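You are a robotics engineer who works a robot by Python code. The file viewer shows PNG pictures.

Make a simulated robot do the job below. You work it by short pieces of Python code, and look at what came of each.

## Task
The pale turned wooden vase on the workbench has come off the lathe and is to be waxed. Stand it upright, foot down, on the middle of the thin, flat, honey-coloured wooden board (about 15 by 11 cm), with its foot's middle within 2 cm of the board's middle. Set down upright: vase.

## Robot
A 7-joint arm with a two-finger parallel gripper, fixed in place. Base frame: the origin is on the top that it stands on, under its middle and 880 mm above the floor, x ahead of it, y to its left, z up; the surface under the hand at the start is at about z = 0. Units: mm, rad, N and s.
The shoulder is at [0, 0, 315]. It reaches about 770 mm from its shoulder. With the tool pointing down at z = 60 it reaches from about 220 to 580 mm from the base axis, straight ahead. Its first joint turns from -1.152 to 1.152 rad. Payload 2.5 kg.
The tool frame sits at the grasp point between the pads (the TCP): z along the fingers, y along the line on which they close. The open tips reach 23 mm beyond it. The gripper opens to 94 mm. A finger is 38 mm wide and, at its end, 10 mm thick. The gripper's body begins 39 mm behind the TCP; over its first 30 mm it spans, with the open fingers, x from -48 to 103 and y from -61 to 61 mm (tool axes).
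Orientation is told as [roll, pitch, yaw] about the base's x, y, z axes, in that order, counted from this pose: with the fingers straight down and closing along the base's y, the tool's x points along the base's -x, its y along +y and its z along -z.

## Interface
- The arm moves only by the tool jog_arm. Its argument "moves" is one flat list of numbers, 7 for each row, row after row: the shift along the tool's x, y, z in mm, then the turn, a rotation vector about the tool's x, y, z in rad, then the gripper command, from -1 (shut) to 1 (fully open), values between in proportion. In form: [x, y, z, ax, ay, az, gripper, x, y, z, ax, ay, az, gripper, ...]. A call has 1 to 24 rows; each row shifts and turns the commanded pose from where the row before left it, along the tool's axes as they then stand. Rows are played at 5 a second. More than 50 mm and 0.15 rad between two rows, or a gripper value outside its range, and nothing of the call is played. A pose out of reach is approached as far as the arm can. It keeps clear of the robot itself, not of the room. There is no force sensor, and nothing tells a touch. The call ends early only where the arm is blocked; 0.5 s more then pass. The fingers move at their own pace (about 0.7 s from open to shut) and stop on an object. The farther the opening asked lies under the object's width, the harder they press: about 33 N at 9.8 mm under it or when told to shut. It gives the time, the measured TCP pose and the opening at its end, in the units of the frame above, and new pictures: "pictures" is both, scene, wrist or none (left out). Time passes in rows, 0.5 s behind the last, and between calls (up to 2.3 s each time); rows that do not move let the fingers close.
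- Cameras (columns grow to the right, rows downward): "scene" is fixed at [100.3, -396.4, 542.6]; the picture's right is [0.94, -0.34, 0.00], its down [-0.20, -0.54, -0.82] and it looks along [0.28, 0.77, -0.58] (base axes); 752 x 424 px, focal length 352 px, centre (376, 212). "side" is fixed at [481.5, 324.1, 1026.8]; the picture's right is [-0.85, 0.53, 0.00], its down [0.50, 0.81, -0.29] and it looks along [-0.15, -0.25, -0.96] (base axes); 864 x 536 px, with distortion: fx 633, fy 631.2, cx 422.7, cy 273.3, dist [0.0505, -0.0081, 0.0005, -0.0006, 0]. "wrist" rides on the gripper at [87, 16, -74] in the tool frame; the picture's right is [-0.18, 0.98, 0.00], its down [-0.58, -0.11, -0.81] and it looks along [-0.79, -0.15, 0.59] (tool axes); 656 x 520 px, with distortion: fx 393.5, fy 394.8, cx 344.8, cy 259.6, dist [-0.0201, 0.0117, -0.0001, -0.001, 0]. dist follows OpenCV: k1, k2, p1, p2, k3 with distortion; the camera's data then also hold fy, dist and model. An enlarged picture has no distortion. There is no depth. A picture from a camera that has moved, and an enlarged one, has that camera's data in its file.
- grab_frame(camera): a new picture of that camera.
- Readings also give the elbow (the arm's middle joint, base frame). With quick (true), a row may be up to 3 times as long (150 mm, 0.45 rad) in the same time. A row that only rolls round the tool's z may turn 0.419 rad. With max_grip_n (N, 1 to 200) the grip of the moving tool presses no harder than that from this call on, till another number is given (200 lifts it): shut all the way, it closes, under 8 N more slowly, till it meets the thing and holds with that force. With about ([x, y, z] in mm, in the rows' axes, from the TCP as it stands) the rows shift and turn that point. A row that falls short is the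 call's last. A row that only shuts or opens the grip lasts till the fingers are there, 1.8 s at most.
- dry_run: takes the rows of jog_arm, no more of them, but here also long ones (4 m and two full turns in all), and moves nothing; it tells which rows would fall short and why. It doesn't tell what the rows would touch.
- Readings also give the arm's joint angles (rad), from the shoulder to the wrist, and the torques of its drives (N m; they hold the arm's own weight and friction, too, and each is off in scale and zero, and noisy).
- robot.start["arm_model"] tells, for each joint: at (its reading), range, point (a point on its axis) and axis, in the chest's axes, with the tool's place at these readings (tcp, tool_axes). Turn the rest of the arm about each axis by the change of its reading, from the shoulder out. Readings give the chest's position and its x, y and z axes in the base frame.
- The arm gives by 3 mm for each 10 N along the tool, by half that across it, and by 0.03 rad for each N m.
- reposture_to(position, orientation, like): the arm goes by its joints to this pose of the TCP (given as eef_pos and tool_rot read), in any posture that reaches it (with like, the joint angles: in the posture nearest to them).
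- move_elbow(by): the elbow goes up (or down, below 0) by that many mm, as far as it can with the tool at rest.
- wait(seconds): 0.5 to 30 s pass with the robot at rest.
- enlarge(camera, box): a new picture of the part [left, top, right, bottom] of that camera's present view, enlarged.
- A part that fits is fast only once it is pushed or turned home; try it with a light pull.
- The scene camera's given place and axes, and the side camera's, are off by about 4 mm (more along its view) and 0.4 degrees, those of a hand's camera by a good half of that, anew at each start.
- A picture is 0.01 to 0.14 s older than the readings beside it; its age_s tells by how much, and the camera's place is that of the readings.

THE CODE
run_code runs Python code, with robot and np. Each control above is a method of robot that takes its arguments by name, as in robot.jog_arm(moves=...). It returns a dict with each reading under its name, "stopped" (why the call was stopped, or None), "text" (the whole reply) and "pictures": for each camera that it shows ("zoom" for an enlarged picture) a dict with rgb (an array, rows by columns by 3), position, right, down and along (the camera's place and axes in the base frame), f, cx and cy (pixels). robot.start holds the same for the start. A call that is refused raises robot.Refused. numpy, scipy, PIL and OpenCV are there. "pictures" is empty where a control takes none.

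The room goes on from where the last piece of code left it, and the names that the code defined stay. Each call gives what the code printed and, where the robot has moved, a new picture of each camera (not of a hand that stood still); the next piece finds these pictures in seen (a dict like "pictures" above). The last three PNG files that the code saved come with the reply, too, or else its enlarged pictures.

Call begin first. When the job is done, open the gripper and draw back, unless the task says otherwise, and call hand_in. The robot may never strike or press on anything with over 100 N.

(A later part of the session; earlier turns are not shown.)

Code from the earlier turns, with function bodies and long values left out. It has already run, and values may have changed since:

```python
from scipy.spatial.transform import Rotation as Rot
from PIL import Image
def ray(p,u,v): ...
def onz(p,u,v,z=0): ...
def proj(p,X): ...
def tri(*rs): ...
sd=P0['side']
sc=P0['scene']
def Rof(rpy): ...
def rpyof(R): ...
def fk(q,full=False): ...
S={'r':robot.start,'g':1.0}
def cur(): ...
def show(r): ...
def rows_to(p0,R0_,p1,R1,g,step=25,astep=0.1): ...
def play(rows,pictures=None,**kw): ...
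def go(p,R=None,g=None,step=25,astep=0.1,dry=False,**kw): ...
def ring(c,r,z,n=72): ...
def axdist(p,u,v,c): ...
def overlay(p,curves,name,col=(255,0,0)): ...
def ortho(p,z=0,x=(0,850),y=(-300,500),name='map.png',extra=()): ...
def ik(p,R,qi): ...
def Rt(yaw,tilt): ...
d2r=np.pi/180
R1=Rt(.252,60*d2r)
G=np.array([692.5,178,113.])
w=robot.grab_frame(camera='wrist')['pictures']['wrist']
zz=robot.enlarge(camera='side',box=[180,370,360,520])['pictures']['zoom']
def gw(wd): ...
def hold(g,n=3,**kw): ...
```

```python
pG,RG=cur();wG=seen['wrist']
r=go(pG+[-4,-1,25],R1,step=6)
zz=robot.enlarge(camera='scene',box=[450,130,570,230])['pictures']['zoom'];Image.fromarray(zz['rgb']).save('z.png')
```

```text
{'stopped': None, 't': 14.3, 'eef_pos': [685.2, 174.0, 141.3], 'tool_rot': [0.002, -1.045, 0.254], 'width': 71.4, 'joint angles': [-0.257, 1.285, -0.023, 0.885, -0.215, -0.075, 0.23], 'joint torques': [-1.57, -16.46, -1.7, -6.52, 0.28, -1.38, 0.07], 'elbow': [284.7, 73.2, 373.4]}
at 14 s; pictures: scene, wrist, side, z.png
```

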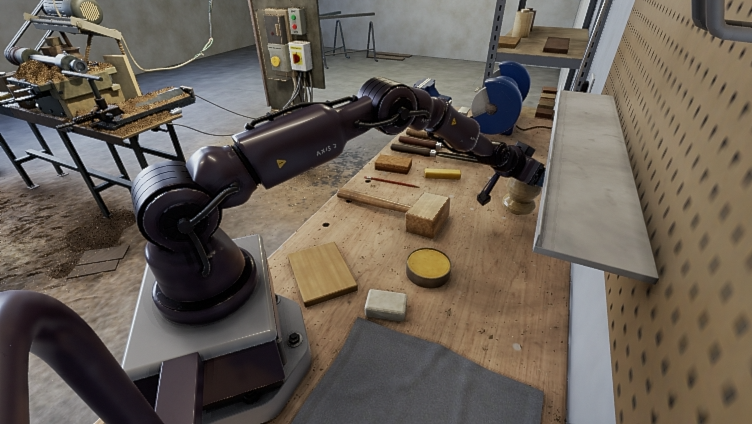

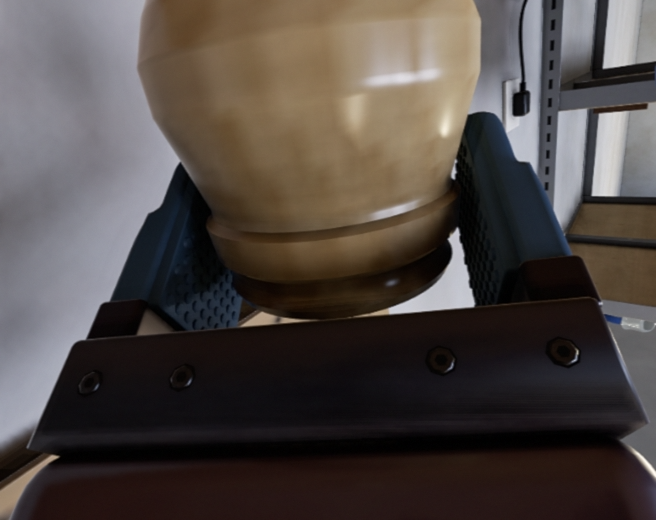

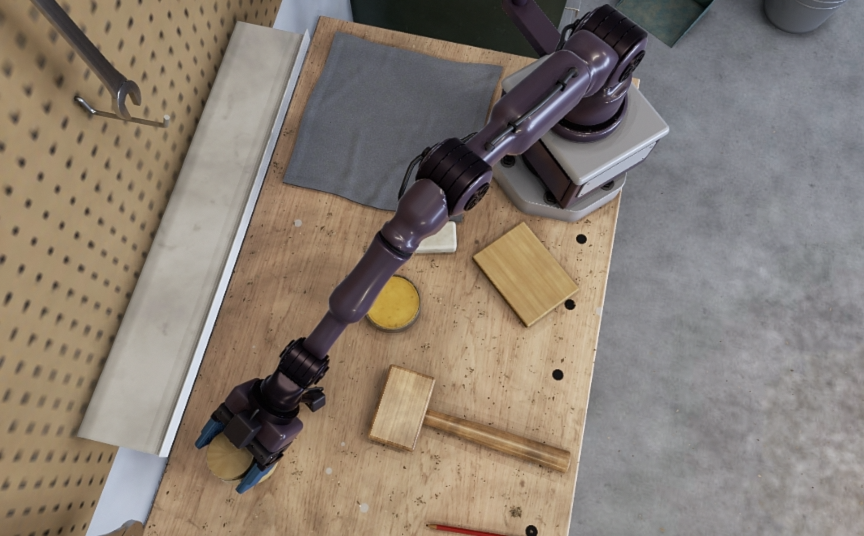

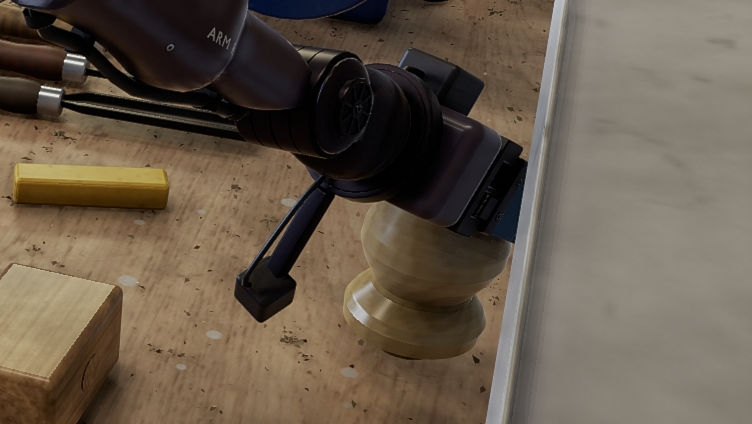

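```python
r=go([600,150,165],R1,step=15)
r=go([520,125,200],R1,step=15)
r=go([440,130,200],Rt(0.0,35*d2r),step=12,astep=0.06)
zz=robot.enlarge(camera='scene',box=[380,130,540,260])['pictures']['zoom'];Image.fromarray(zz['rgb']).save('z.png')
```

```text
{'stopped': None, 't': 16.1, 'eef_pos': [599.5, 150.5, 166.4], 'tool_rot': [0.003, -1.048, 0.245], 'width': 71.4, 'joint angles': [-0.34, 0.956, -0.136, 1.511, -0.119, -0.374, 0.216], 'joint torques': [-1.29, -13.69, -2.35, -6.16, 0.34, -1.26, 0.01], 'elbow': [246.3, 84.7, 464.9]}
{'stopped': None, 't': 17.8, 'eef_pos': [521.6, 126.4, 196.9], 'tool_rot': [-0.003, -1.059, 0.257], 'width': 0.0, 'joint angles': [-0.384, 0.707, -0.185, 1.92, -0.134, -0.541, 0.211], 'joint torques': [-0.69, -10.05, -1.93, -4.26, 0.18, -0.83, 0.06], 'elbow': [201.2, 77.8, 526.4]}
{'stopped': None, 't': 20.1, 'eef_pos': [439.6, 129.7, 202.4], 'tool_rot': [0.0, -0.602, -0.004], 'width': 0.0, 'joint angles': [-0.777, 0.541, -0.496, 2.012, 0.199, 0.082, 0.225], 'joint torques': [-0.82, -8.98, -2.71, -3.86, 0.22, -0.62, -0.03], 'elbow': [133.9, 115.6, 558.9]}
at 20 s; pictures: scene, wrist, side, z.png
```

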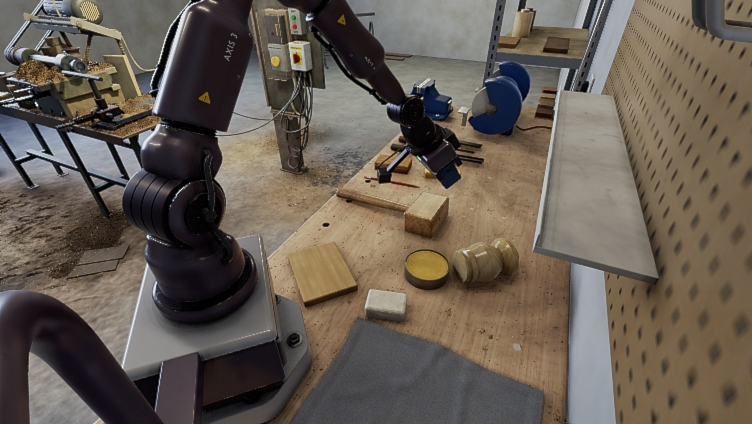

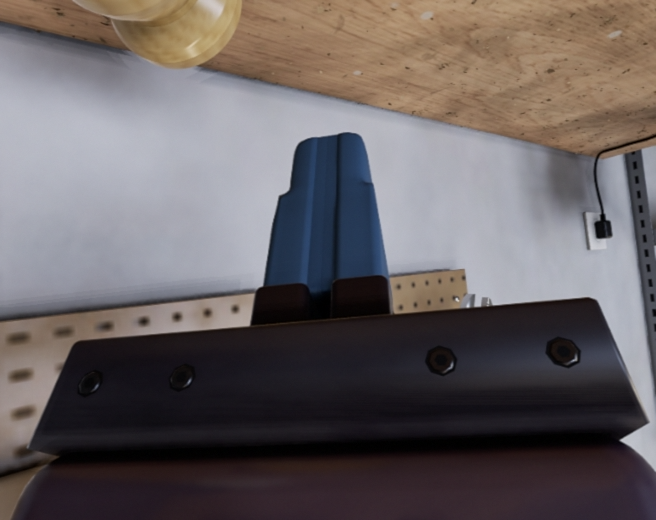

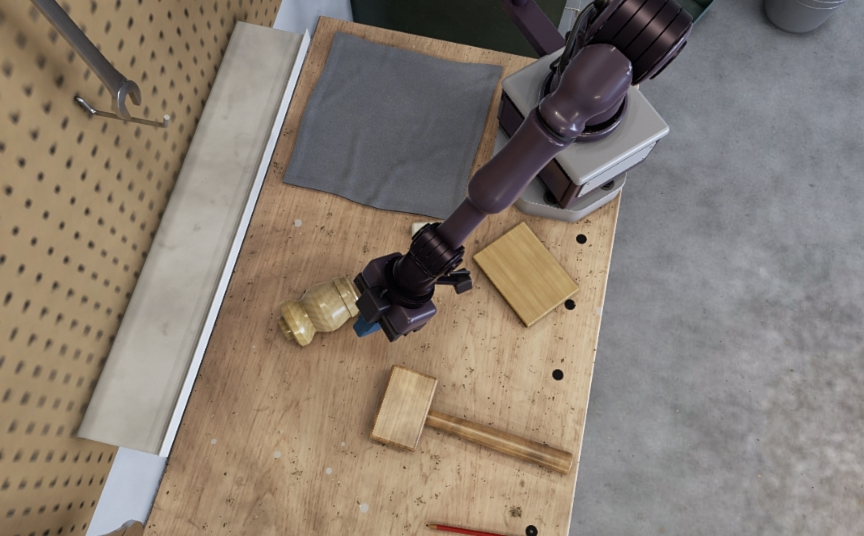

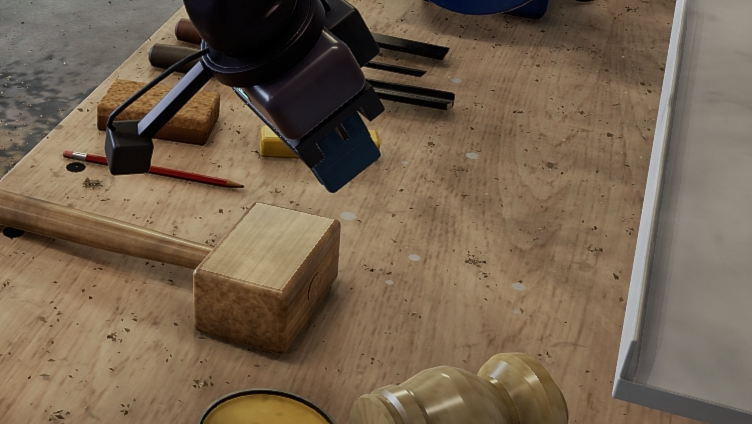

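```python
s_a=robot.grab_frame(camera='side')['pictures']['side']
r=hold(1,3)
r=robot.wait(seconds=2);S['r']=r
zv2=robot.enlarge(camera='side',box=[250,250,420,370])['pictures']['zoom']
zs2=robot.enlarge(camera='scene',box=[395,220,535,305])['pictures']['zoom']
```

```text
{'stopped': None, 't': 21.4, 'eef_pos': [439.5, 129.6, 202.4], 'tool_rot': [0.002, -0.602, -0.004], 'width': 93.7, 'joint angles': [-0.777, 0.541, -0.496, 2.014, 0.199, 0.08, 0.225], 'joint torques': [-1.02, -8.52, -2.93, -4.0, 0.15, -0.53, 0.0], 'elbow': [133.9, 115.6, 558.9]}
at 23 s; pictures: scene, wrist, side, 044_zoom.png, 045_zoom.png
```

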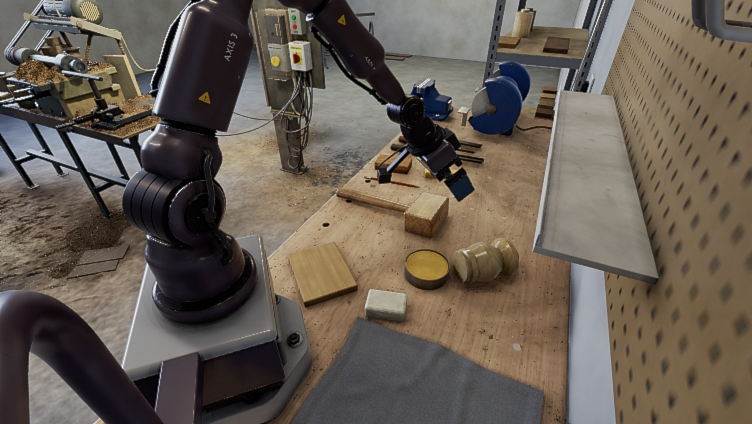

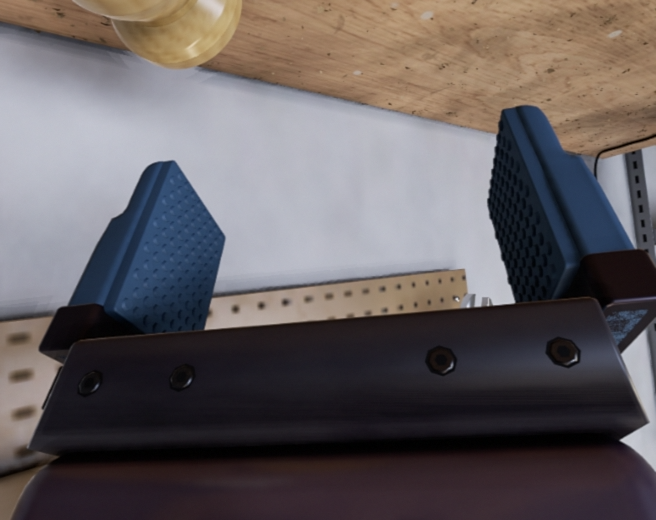

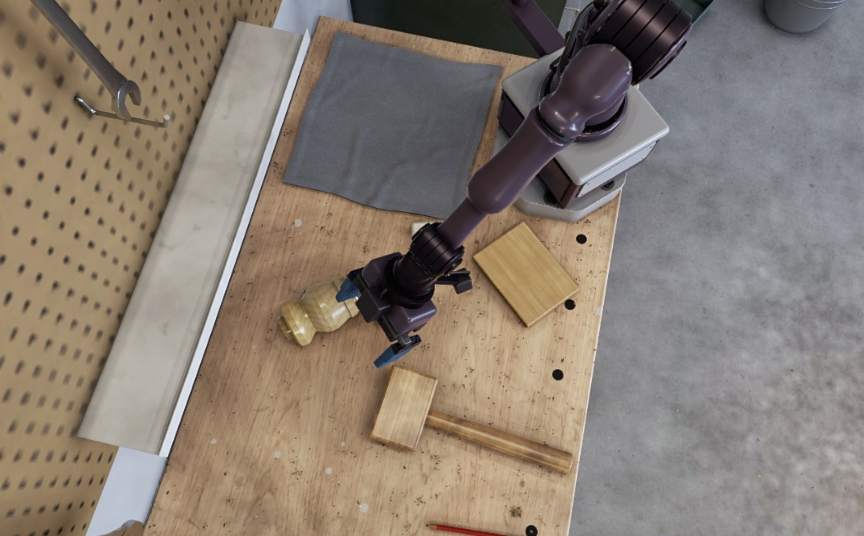

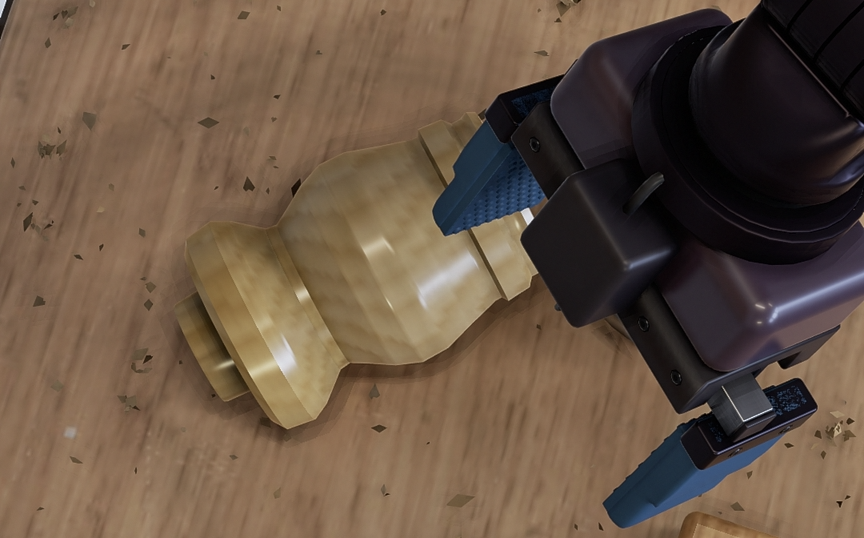

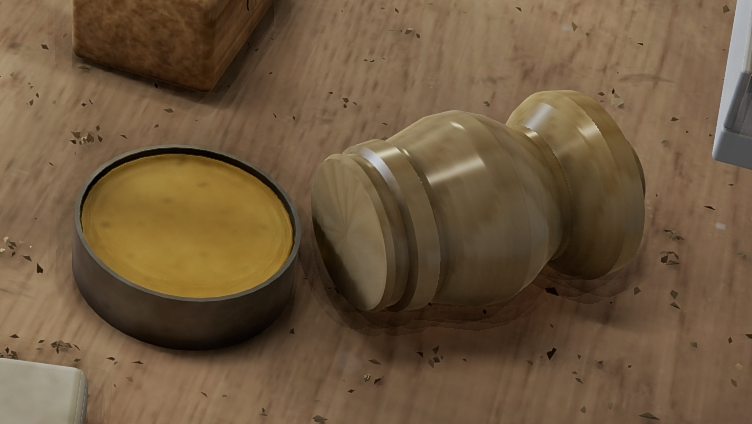

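```python
r=go([440,170,220],Rt(-0.3,10*d2r))
r=go([400,190,220],Rt(-0.75,0))
zv2=robot.enlarge(camera='side',box=[260,255,430,360])['pictures']['zoom']
zs2=robot.enlarge(camera='scene',box=[395,220,535,305])['pictures']['zoom']
w2=robot.grab_frame(camera='wrist')['pictures']['wrist']
```

```text
{'stopped': None, 't': 25.0, 'eef_pos': [438.6, 170.1, 219.0], 'tool_rot': [-0.004, -0.176, -0.3], 'width': 93.7, 'joint angles': [-0.808, 0.67, -0.553, 1.616, 0.305, 0.815, 0.483], 'joint torques': [-0.75, -9.73, -3.04, -4.25, 0.17, -0.13, -0.04], 'elbow': [151.9, 139.3, 537.4]}
{'stopped': None, 't': 26.4, 'eef_pos': [400.1, 190.5, 218.2], 'tool_rot': [0.005, 0.001, -0.748], 'width': 93.7, 'joint angles': [-0.871, 0.66, -0.593, 1.642, 0.433, 0.97, 0.876], 'joint torques': [-0.99, -9.87, -3.36, -4.13, 0.21, 0.0, -0.01], 'elbow': [140.8, 144.5, 538.5]}
at 26 s; pictures: scene, wrist, side, 049_zoom.png, 050_zoom.png
```

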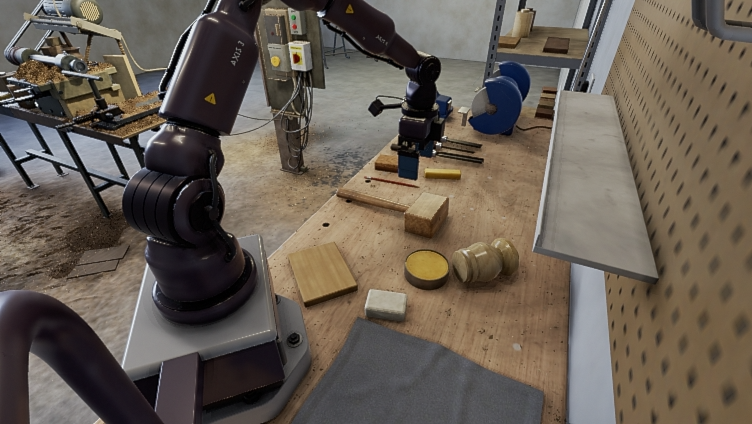

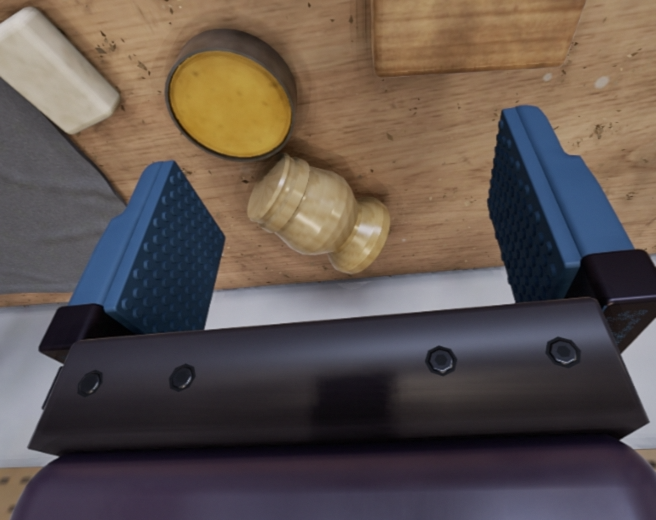

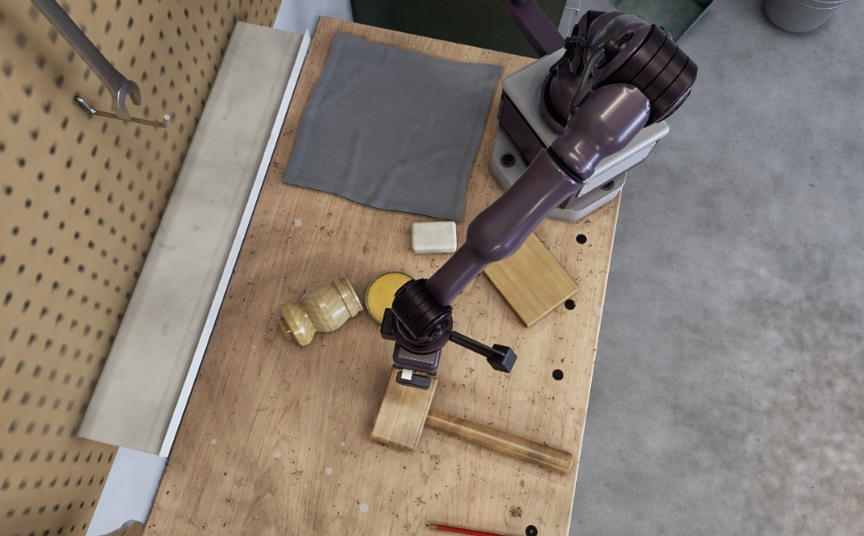

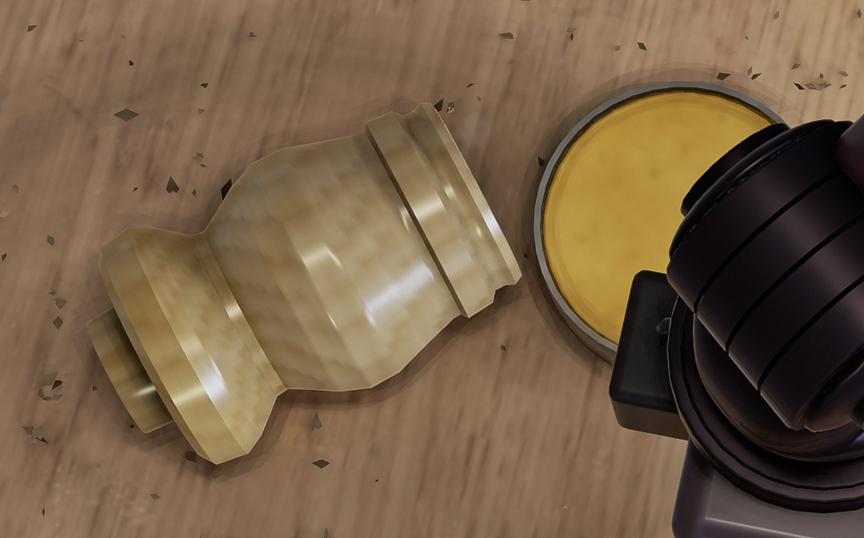

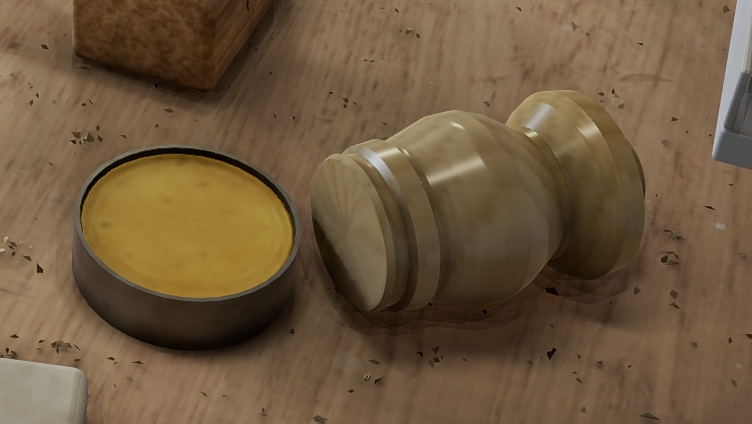

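```python
pairs=[((429,102),(521,279)),((420,104),(514,285)),((406,116),(496,290)),((393,112),(492,303)),((367,123),(468,318)),((364,133),(459,315)),((284,148),(402,371)),((250,163),(370,387)),((222,203),(320,391)),((204,233),(281,389)),((191,236),(277,399)),((132,228),(247,453)),((104,247),(217,464)),((112,307),(172,420)),((87,325),(146,433))]
C=[];Rr=[]
for u1,u2 in pairs:
    A=onz(zv2,*u1,40);B=onz(zv2,*u2,40);C.append((A+B)/2);Rr.append(np.linalg.norm(A-B)/2)
C=np.array(C);c0=C.mean(0);ax=np.linalg.svd(C-c0)[2][0];ax*=np.sign(ax[0])
print(c0,ax,np.degrees(np.arctan2(ax[1],ax[0])))
for c_,r_ in zip(C,Rr):print(c_.round(1),round((c_-C[0])@ax,1),round(r_,1))
print('foot centre',tri(ray(zs2,346,235),ray(zv2,476,190)))
zw2=robot.enlarge(camera='wrist',box=[220,130,420,290])['pictures']['zoom']
print('tin',onz(sc,428,263,25),onz(seen['scene'],426,265,25))
d=np.abs(seen['side']['rgb'].astype(int)-sd['rgb']).clip(0,80)*3
Image.fromarray(d.astype(np.uint8)).save('d.png');Image.fromarray(zw2['rgb']).save('z.png')
```

```text
[490.672  31.213  40.   ] [ 0.999 -0.048  0.   ] -2.7612587221824274
[433.4  34.1  40. ] 0.0 32.9
[436.2  33.9  40. ] 2.8 33.7
[441.9  33.7  40. ] 8.5 32.3
[444.9  33.5  40. ] 11.5 35.5
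[453.7  33.   40. ] 20.4 36.2
[455.9  33.   40. ] 22.6 33.8
[479.9  31.6  40. ] 46.6 41.4
[491.2  30.5  40. ] 57.9 41.6
[505.1  30.5  40. ] 71.8 34.7
[514.8  29.8  40. ] 81.6 28.4
[518.1  30.2  40. ] 84.8 30.1
[533.4  29.2  40. ] 100.2 41.1
[543.4  28.7  40. ] 110.2 39.8
[549.5  28.2  40. ] 116.3 20.8
[558.6  28.4  40. ] 125.4 20.0
foot centre (array([433.631,  33.349,  38.035]), [np.float64(0.8276738088311513), np.float64(0.8276738088310873)])
tin [387.752  77.194  25.   ] [381.158  73.096  25.   ]
at 26 s; pictures: d.png, z.png
```

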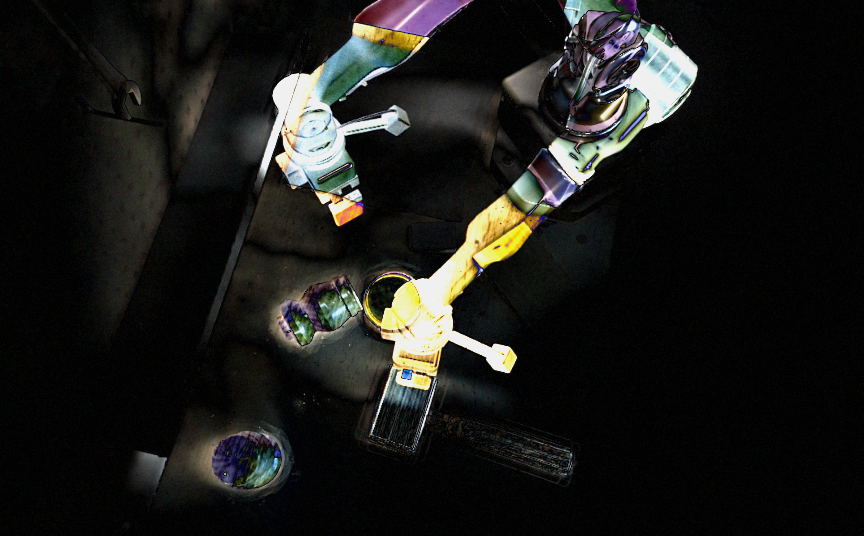

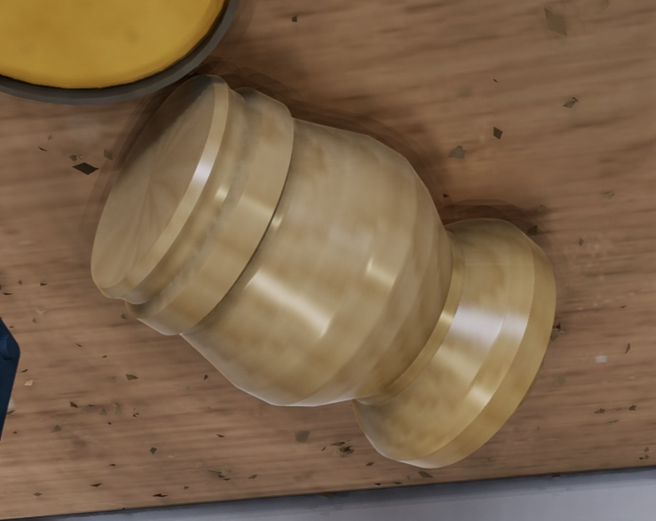

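```python
F=np.array([433.4,34.0,40.]);AXV=np.array([0.9988,-0.0485,0])
yawV=np.arctan2(AXV[1],AXV[0])
def shelf_clear(q):
    p,R,pts,_=fk(np.array(q),True)
    P=[(pts[3]+(pts[5]-pts[3])*t,48) for t in np.linspace(0,1,12)]+[(p-R[:,2]*t,60) for t in (60,90,120)]+[(p+R@[100,16,-85],32)]
    out=[]
    for X,rad in P:
        h=max(0,(535-(X[0]-X[1]))*.707);v=max(0,310-X[2],X[2]-338)
        out.append(min(np.hypot(h,v),(700-(X[0]-X[1]))*.707)-rad)
    return round(min(out),1)
def yaw_rows(dy,g,astep=0.15,shift=(0,0,0)):
    p,R=cur();n=int(np.ceil(abs(dy)/astep));rv=R.T@np.array([0,0,dy/n]);rows=[]
    for i in range(n):
        rows.append(list(R.T@(np.array(shift)/n))+list(rv)+[g]);R=R@Rot.from_rotvec(rv).as_matrix()
    return rows
def dry(rows): print(robot.dry_run(moves=[float(x) for row in rows[:24] for x in row])['text'])
r=go([390,120,170],Rt(-0.75,0))
rows=yaw_rows(-np.pi+yawV+0.75,1)
dry(rows)
q=np.array(S['r']['joint angles']);q[6]=2.9
for p,t in [([400,36,130],0),([460,33,95],0),([515,30,48],-10*d2r)]:
    q,e=ik(np.array(p,float),Rt(np.pi+yawV,-t),q);print(q,e,shelf_clear(q),fk(q,True)[2][[3,5]].round())
```

```text
{'stopped': None, 't': 27.6, 'eef_pos': [390.7, 118.1, 172.2], 'tool_rot': [-0.001, -0.003, -0.746], 'width': 93.7, 'joint angles': [-0.73, 0.66, -0.557, 1.831, 0.469, 0.787, 0.674], 'joint torques': [-1.45, -8.9, -3.4, -3.69, 0.12, 0.1, 0.06], 'elbow': [162.3, 123.7, 537.6]}
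every row is in reach
[-0.517  0.75  -0.54   1.866  0.584  0.688  2.822] 0.000598384035847043 69.6 [[200.  97. 518.]
 [400.  36. 301.]]
[-0.423  0.964 -0.503  1.57   0.606  0.768  2.846] 0.0008467876593665359 40.2 [[243.  94. 466.]
 [460.  33. 266.]]
[-0.287  1.309 -0.497  0.994  0.563  1.136  2.985] 0.0030044194745395777 25.4 [[288.  71. 369.]
 [545.  29. 216.]]
at 28 s; pictures: scene, wrist, side
```

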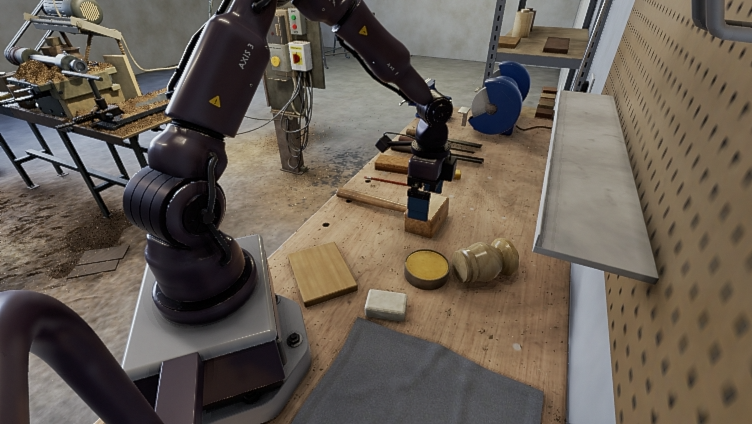

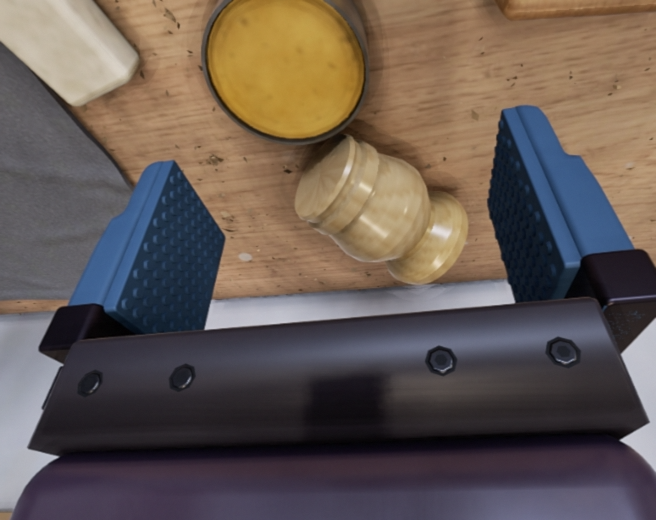

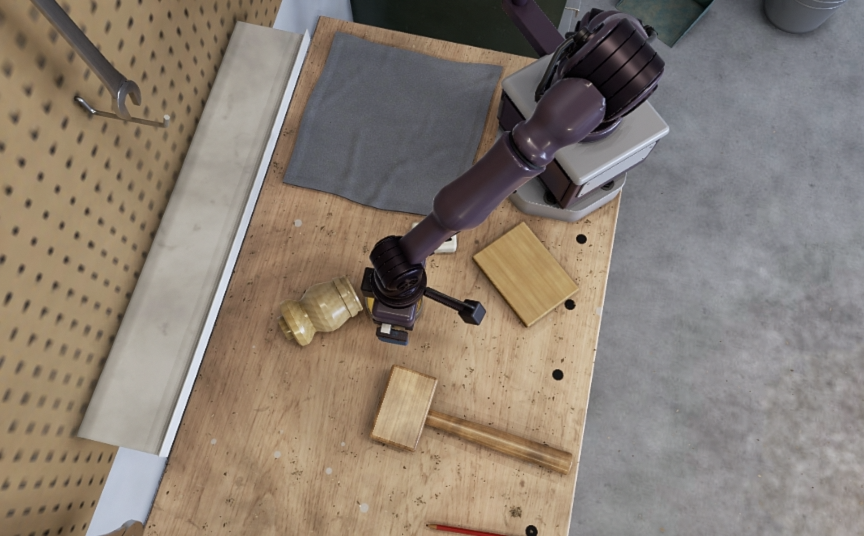

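```python
r=play(rows);show(r)
Rv=Rt(np.pi+yawV,0)
r=go([430,36,120],Rv,step=15);print(shelf_clear(r['joint angles']))
G2=F+80.5*AXV;R2=Rt(np.pi+yawV,10*d2r);print(G2,R2[:,2],R2[:,0])
p,R=cur()
dry(rows_to(p,R,np.array([485,31.5,80]),Rv,1)+rows_to(np.array([485,31.5,80]),Rv,G2-8.5*R2[:,2],R2,1))
```

```text
{'stopped': None, 't': 31.5, 'eef_pos': [390.0, 120.8, 171.2], 'tool_rot': [-0.004, -0.004, 3.09], 'width': 93.7, 'joint angles': [-1.011, 0.85, -0.97, 1.829, 0.866, 0.958, 2.838], 'joint torques': [-1.36, -8.72, -5.12, -2.87, 0.22, -0.02, 0.02], 'elbow': [143.9, 187.5, 502.3]}
{'stopped': None, 't': 33.5, 'eef_pos': [429.3, 35.2, 120.1], 'tool_rot': [0.007, 0.002, 3.096], 'width': 93.7, 'joint angles': [-0.703, 0.988, -0.867, 1.728, 0.939, 0.899, 2.611], 'joint torques': [-1.17, -9.52, -5.07, -2.74, 0.2, -0.07, 0.01], 'elbow': [211.4, 150.0, 465.0]}
53.1
[513.803  30.096  40.   ] [-0.173  0.008 -0.985] [ 0.984 -0.048 -0.174]
every row is in reach
at 34 s; pictures: scene, wrist, side
```

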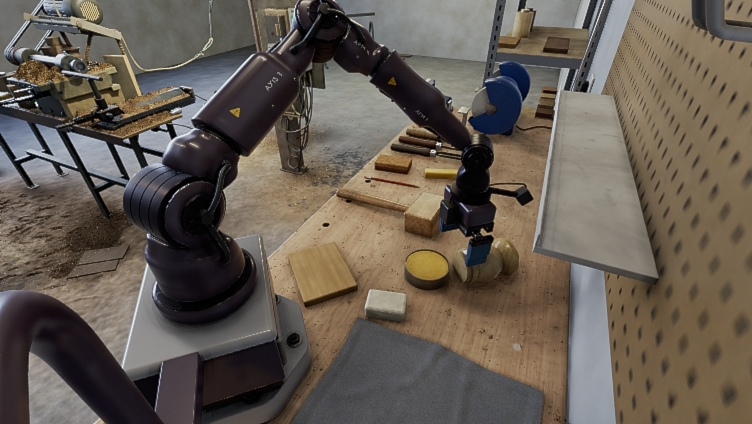

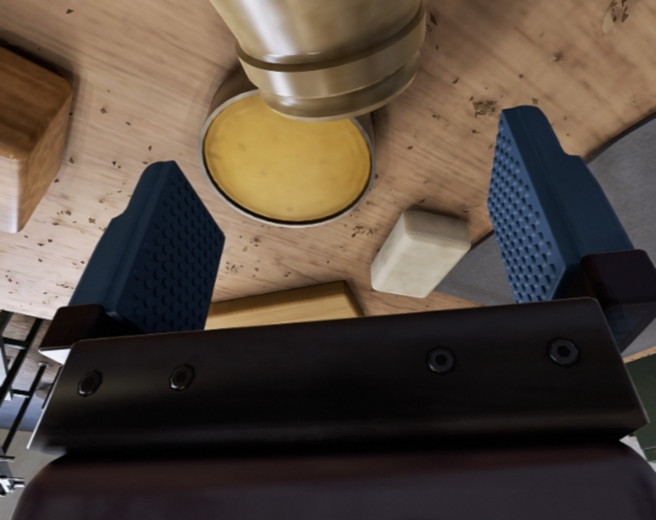

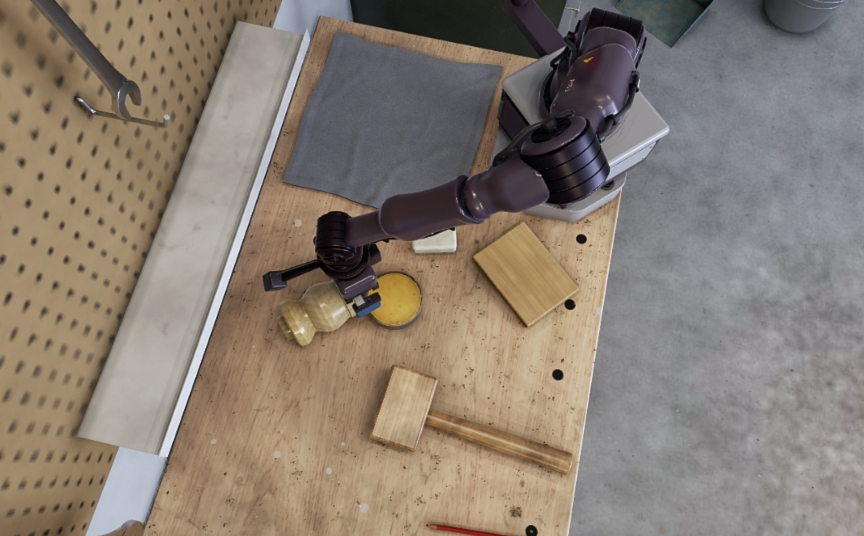

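```python
PROF=[(0,33),(3,33.7),(11.5,35.5),(20.4,36),(46.6,41.3),(58,41.4),(81.6,28.4),(100.2,41),(110.2,39.8),(115,20.5),(125.4,20)]
def vase_curves(F_,A_,prof=PROF):
    A_=A_/np.linalg.norm(A_);e1=np.cross(A_,[0.3,0.5,0.81]);e1/=np.linalg.norm(e1);e2=np.cross(A_,e1);t=np.linspace(0,2*np.pi,72)[:,None]
    return [F_+s*A_+r_*(np.cos(t)*e1+np.sin(t)*e2) for s,r_ in prof]
r=go([470,32.3,100],Rv,step=10);print(shelf_clear(r['joint angles']))
r=go([505,30.5,84],Rv,step=8);print(shelf_clear(r['joint angles']))
w=robot.grab_frame(camera='wrist')['pictures']['wrist']
overlay(w,vase_curves(F,AXV),'o1.png')
zz=robot.enlarge(camera='scene',box=[420,150,580,300])['pictures']['zoom'];Image.fromarray(zz['rgb']).save('z.png')
```

```text
{'stopped': None, 't': 35.0, 'eef_pos': [470.0, 32.9, 99.8], 'tool_rot': [-0.002, 0.001, 3.095], 'width': 93.7, 'joint angles': [-0.602, 1.108, -0.829, 1.517, 0.946, 0.951, 2.66], 'joint torques': [-0.72, -10.5, -5.06, -3.27, 0.19, 0.04, 0.06], 'elbow': [238.6, 139.7, 430.8]}
29.9
{'stopped': None, 't': 36.4, 'eef_pos': [506.0, 29.9, 85.6], 'tool_rot': [-0.004, -0.006, 3.098], 'width': 93.7, 'joint angles': [-0.517, 1.218, -0.813, 1.297, 0.934, 1.023, 2.737], 'joint torques': [-1.25, -11.81, -5.03, -2.61, 0.18, -0.05, 0.01], 'elbow': [260.0, 124.3, 400.4]}
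19.2
at 36 s; pictures: scene, wrist, side, o1.png, z.png
```

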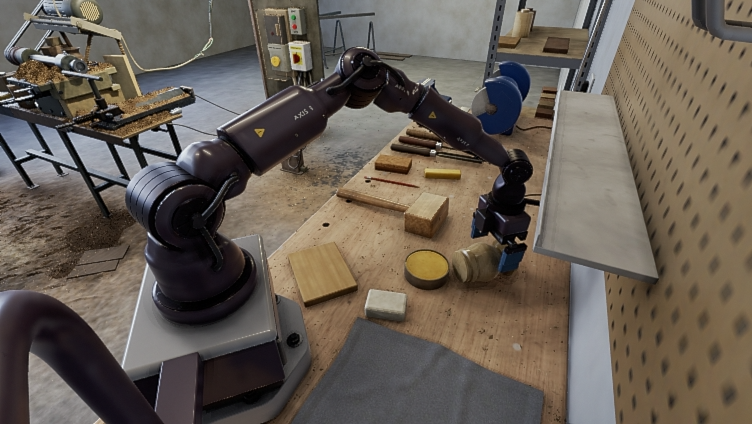

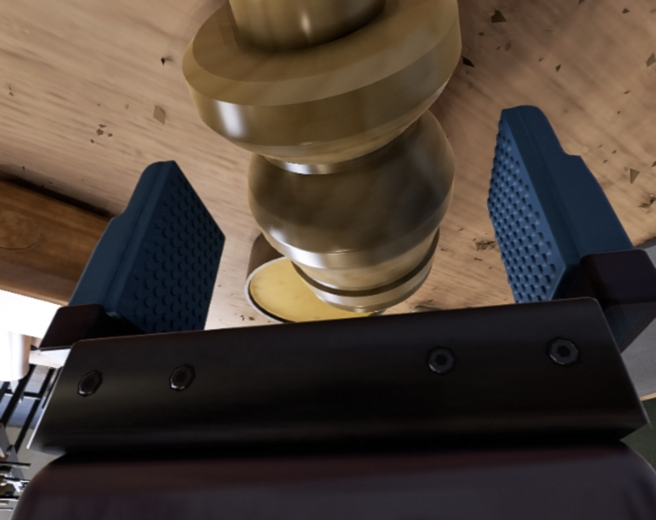

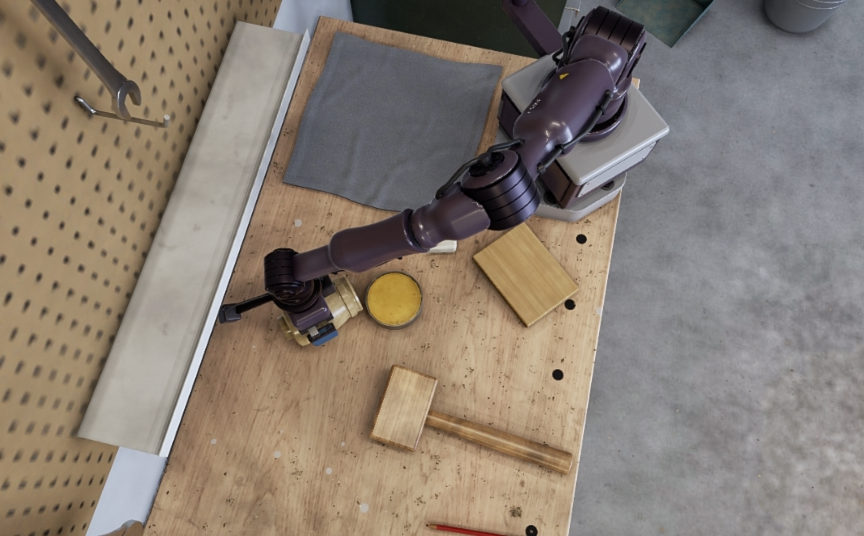

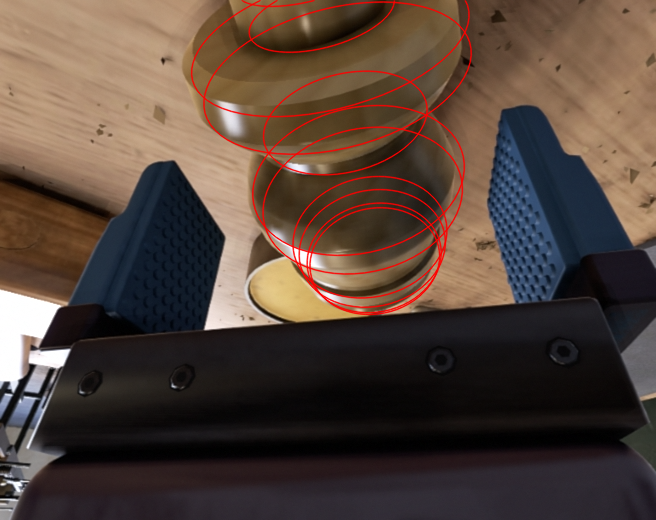

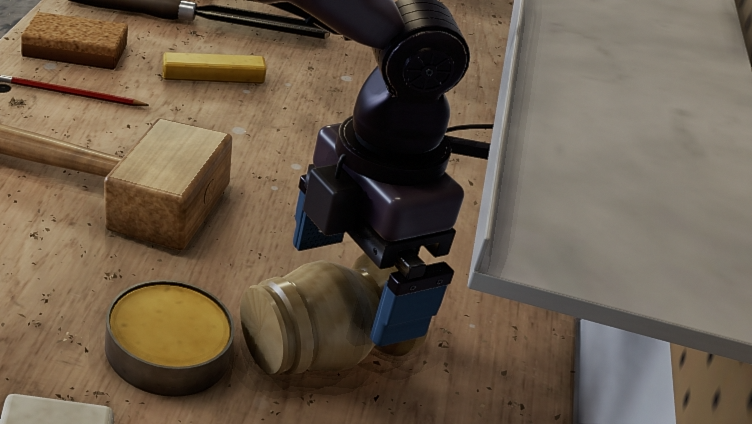

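```python
F=F+[0,1,0];G2=F+80.5*AXV
r=go(G2-24*R2[:,2],Rt(np.pi+yawV,5*d2r),step=6,astep=0.03);print(shelf_clear(r['joint angles']))
r=go(G2-10*R2[:,2],R2,step=5,astep=0.03);print(shelf_clear(r['joint angles']))
w=robot.grab_frame(camera='wrist')['pictures']['wrist']
overlay(w,vase_curves(F,AXV),'o1.png')
zz=robot.enlarge(camera='scene',box=[440,200,560,300])['pictures']['zoom'];Image.fromarray(zz['rgb']).save('z.png')
zz=robot.enlarge(camera='side',box=[200,230,400,370])['pictures']['zoom'];Image.fromarray(zz['rgb']).save('z2.png')
```

```text
{'stopped': None, 't': 37.9, 'eef_pos': [518.1, 30.5, 62.8], 'tool_rot': [0.0, -0.085, 3.091], 'width': 93.7, 'joint angles': [-0.447, 1.332, -0.803, 1.101, 0.904, 1.133, 2.824], 'joint torques': [-1.1, -11.97, -4.58, -2.65, 0.22, 0.02, -0.04], 'elbow': [275.5, 108.3, 366.8]}
27.2
{'stopped': None, 't': 39.0, 'eef_pos': [513.9, 30.1, 49.6], 'tool_rot': [0.005, -0.177, 3.089], 'width': 93.7, 'joint angles': [-0.405, 1.395, -0.794, 0.993, 0.873, 1.236, 2.873], 'joint torques': [-1.58, -13.1, -4.24, -2.93, 0.22, 0.13, -0.03], 'elbow': [282.7, 99.5, 350.4]}
24.6
at 39 s; pictures: scene, wrist, side, o1.png, z.png, z2.png
```

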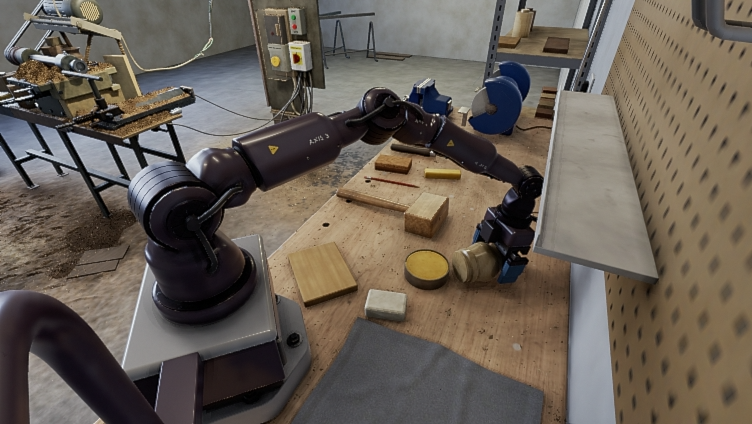

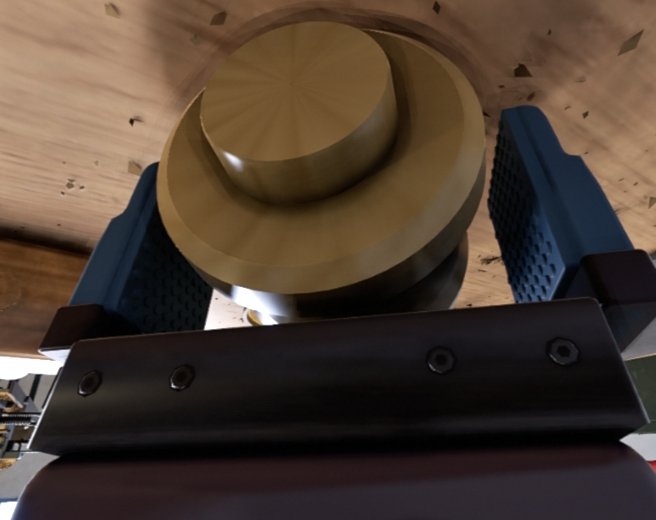

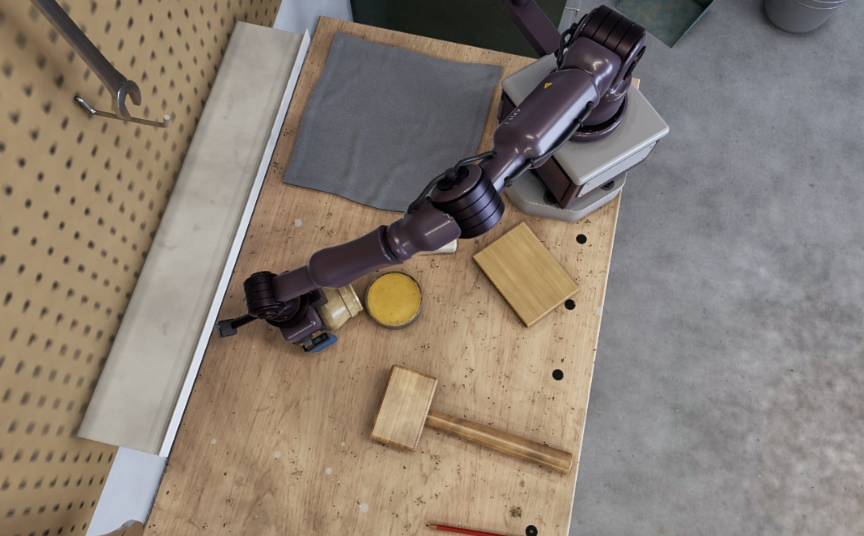

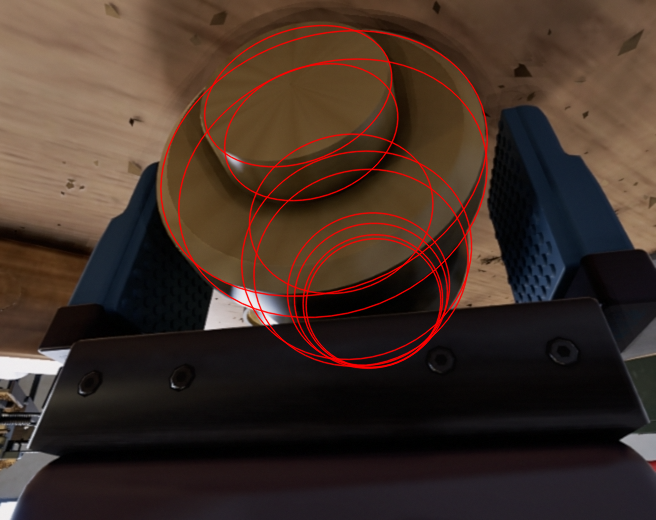

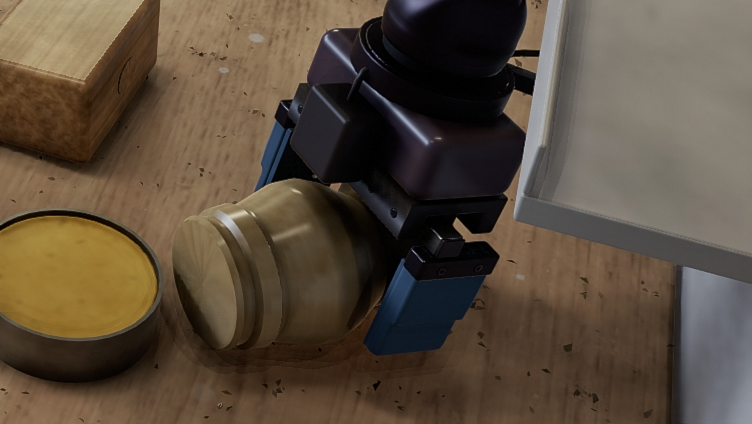

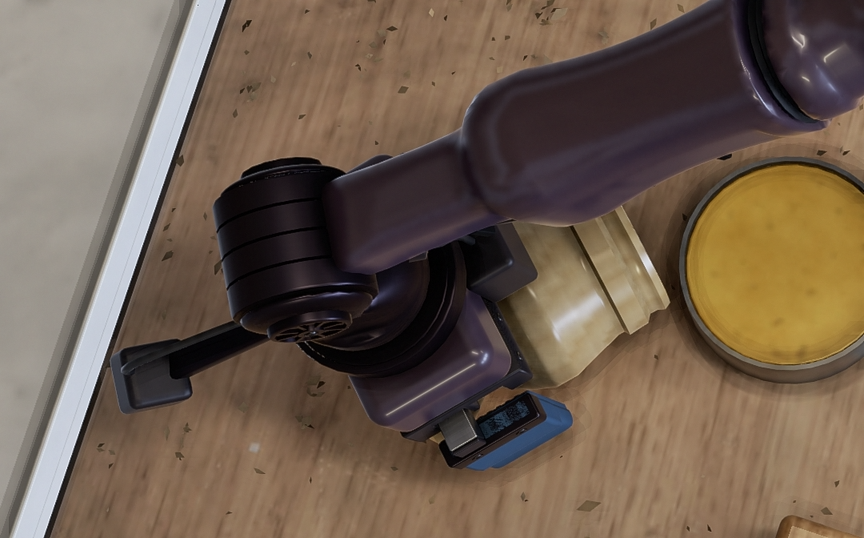

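```python
for i,(cam,box) in enumerate([('scene',[480,0,600,70]),('scene',[0,0,160,130]),('wrist',[140,0,500,320])]):
    zz=robot.enlarge(camera=cam,box=box)['pictures']['zoom'];Image.fromarray(zz['rgb']).save('z%d.png'%i)
```

```text
at 39 s; pictures: z0.png, z1.png, z2.png
```

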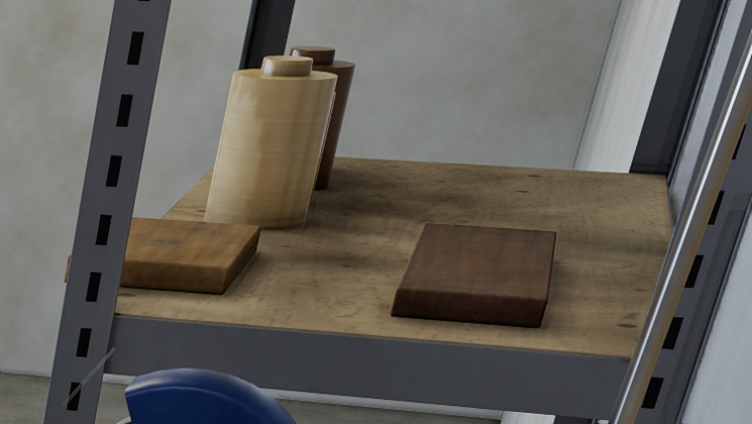

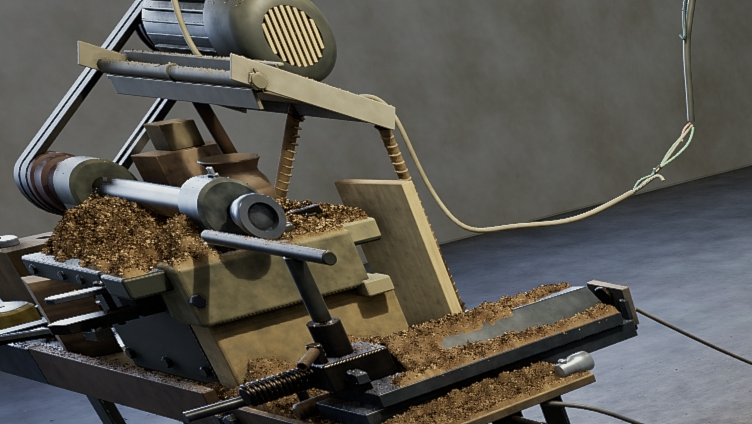

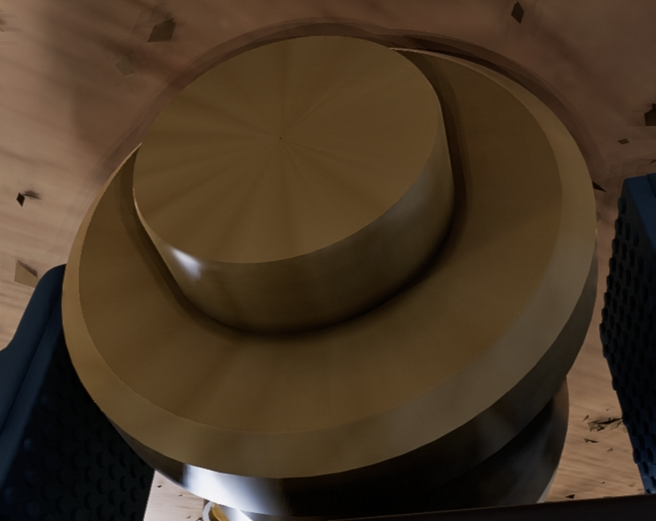

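```python
r=go(G2-26*R2[:,2],Rt(np.pi+yawV,4*d2r),step=6,astep=0.04)
r=go([500,31.5,86],Rv,step=8,astep=0.04);print(shelf_clear(r['joint angles']))
r=go([465,33,105],Rv,step=10);print(shelf_clear(r['joint angles']))
r=go([425,45,130],Rv,step=15);print(shelf_clear(r['joint angles']))
rows=yaw_rows(np.pi,1);dry(rows)
r=play(rows);show(r);print(shelf_clear(r['joint angles']))
```

```text
{'stopped': None, 't': 39.9, 'eef_pos': [519.8, 32.8, 65.8], 'tool_rot': [-0.002, -0.069, 3.099], 'width': 93.7, 'joint angles': [-0.449, 1.321, -0.798, 1.105, 0.901, 1.119, 2.819], 'joint torques': [-0.46, -11.75, -4.78, -3.2, 0.05, 0.18, 0.06], 'elbow': [271.2, 111.9, 371.3]}
{'stopped': None, 't': 41.2, 'eef_pos': [499.9, 29.7, 84.8], 'tool_rot': [0.004, -0.001, 3.09], 'width': 93.7, 'joint angles': [-0.541, 1.213, -0.833, 1.339, 0.956, 1.007, 2.717], 'joint torques': [-0.95, -11.02, -5.21, -3.15, 0.07, 0.11, 0.06], 'elbow': [257.3, 127.9, 401.5]}
22.5
{'stopped': None, 't': 42.6, 'eef_pos': [466.8, 34.0, 106.0], 'tool_rot': [-0.006, 0.003, 3.089], 'width': 93.7, 'joint angles': [-0.62, 1.091, -0.841, 1.543, 0.953, 0.955, 2.655], 'joint torques': [-1.11, -10.25, -5.26, -3.15, 0.09, 0.12, 0.06], 'elbow': [236.5, 144.9, 438.5]}
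31.3
{'stopped': None, 't': 43.8, 'eef_pos': [423.2, 43.9, 130.9], 'tool_rot': [0.001, 0.003, 3.09], 'width': 93.7, 'joint angles': [-0.742, 0.955, -0.881, 1.756, 0.927, 0.902, 2.635], 'joint torques': [-0.82, -8.96, -5.09, -3.16, 0.07, 0.11, 0.06], 'elbow': [203.1, 156.9, 475.7]}
62.7
every row is in reach
{'stopped': None, 't': 48.5, 'eef_pos': [423.6, 43.7, 129.5], 'tool_rot': [0.001, 0.007, -0.046], 'width': 93.7, 'joint angles': [-0.267, 0.742, -0.215, 1.747, 0.234, 0.682, -0.03], 'joint torques': [-0.76, -9.76, -2.22, -3.73, 0.1, 0.17, 0.01], 'elbow': [216.2, 52.2, 517.7]}
60.4
at 48 s; pictures: scene, wrist, side
```

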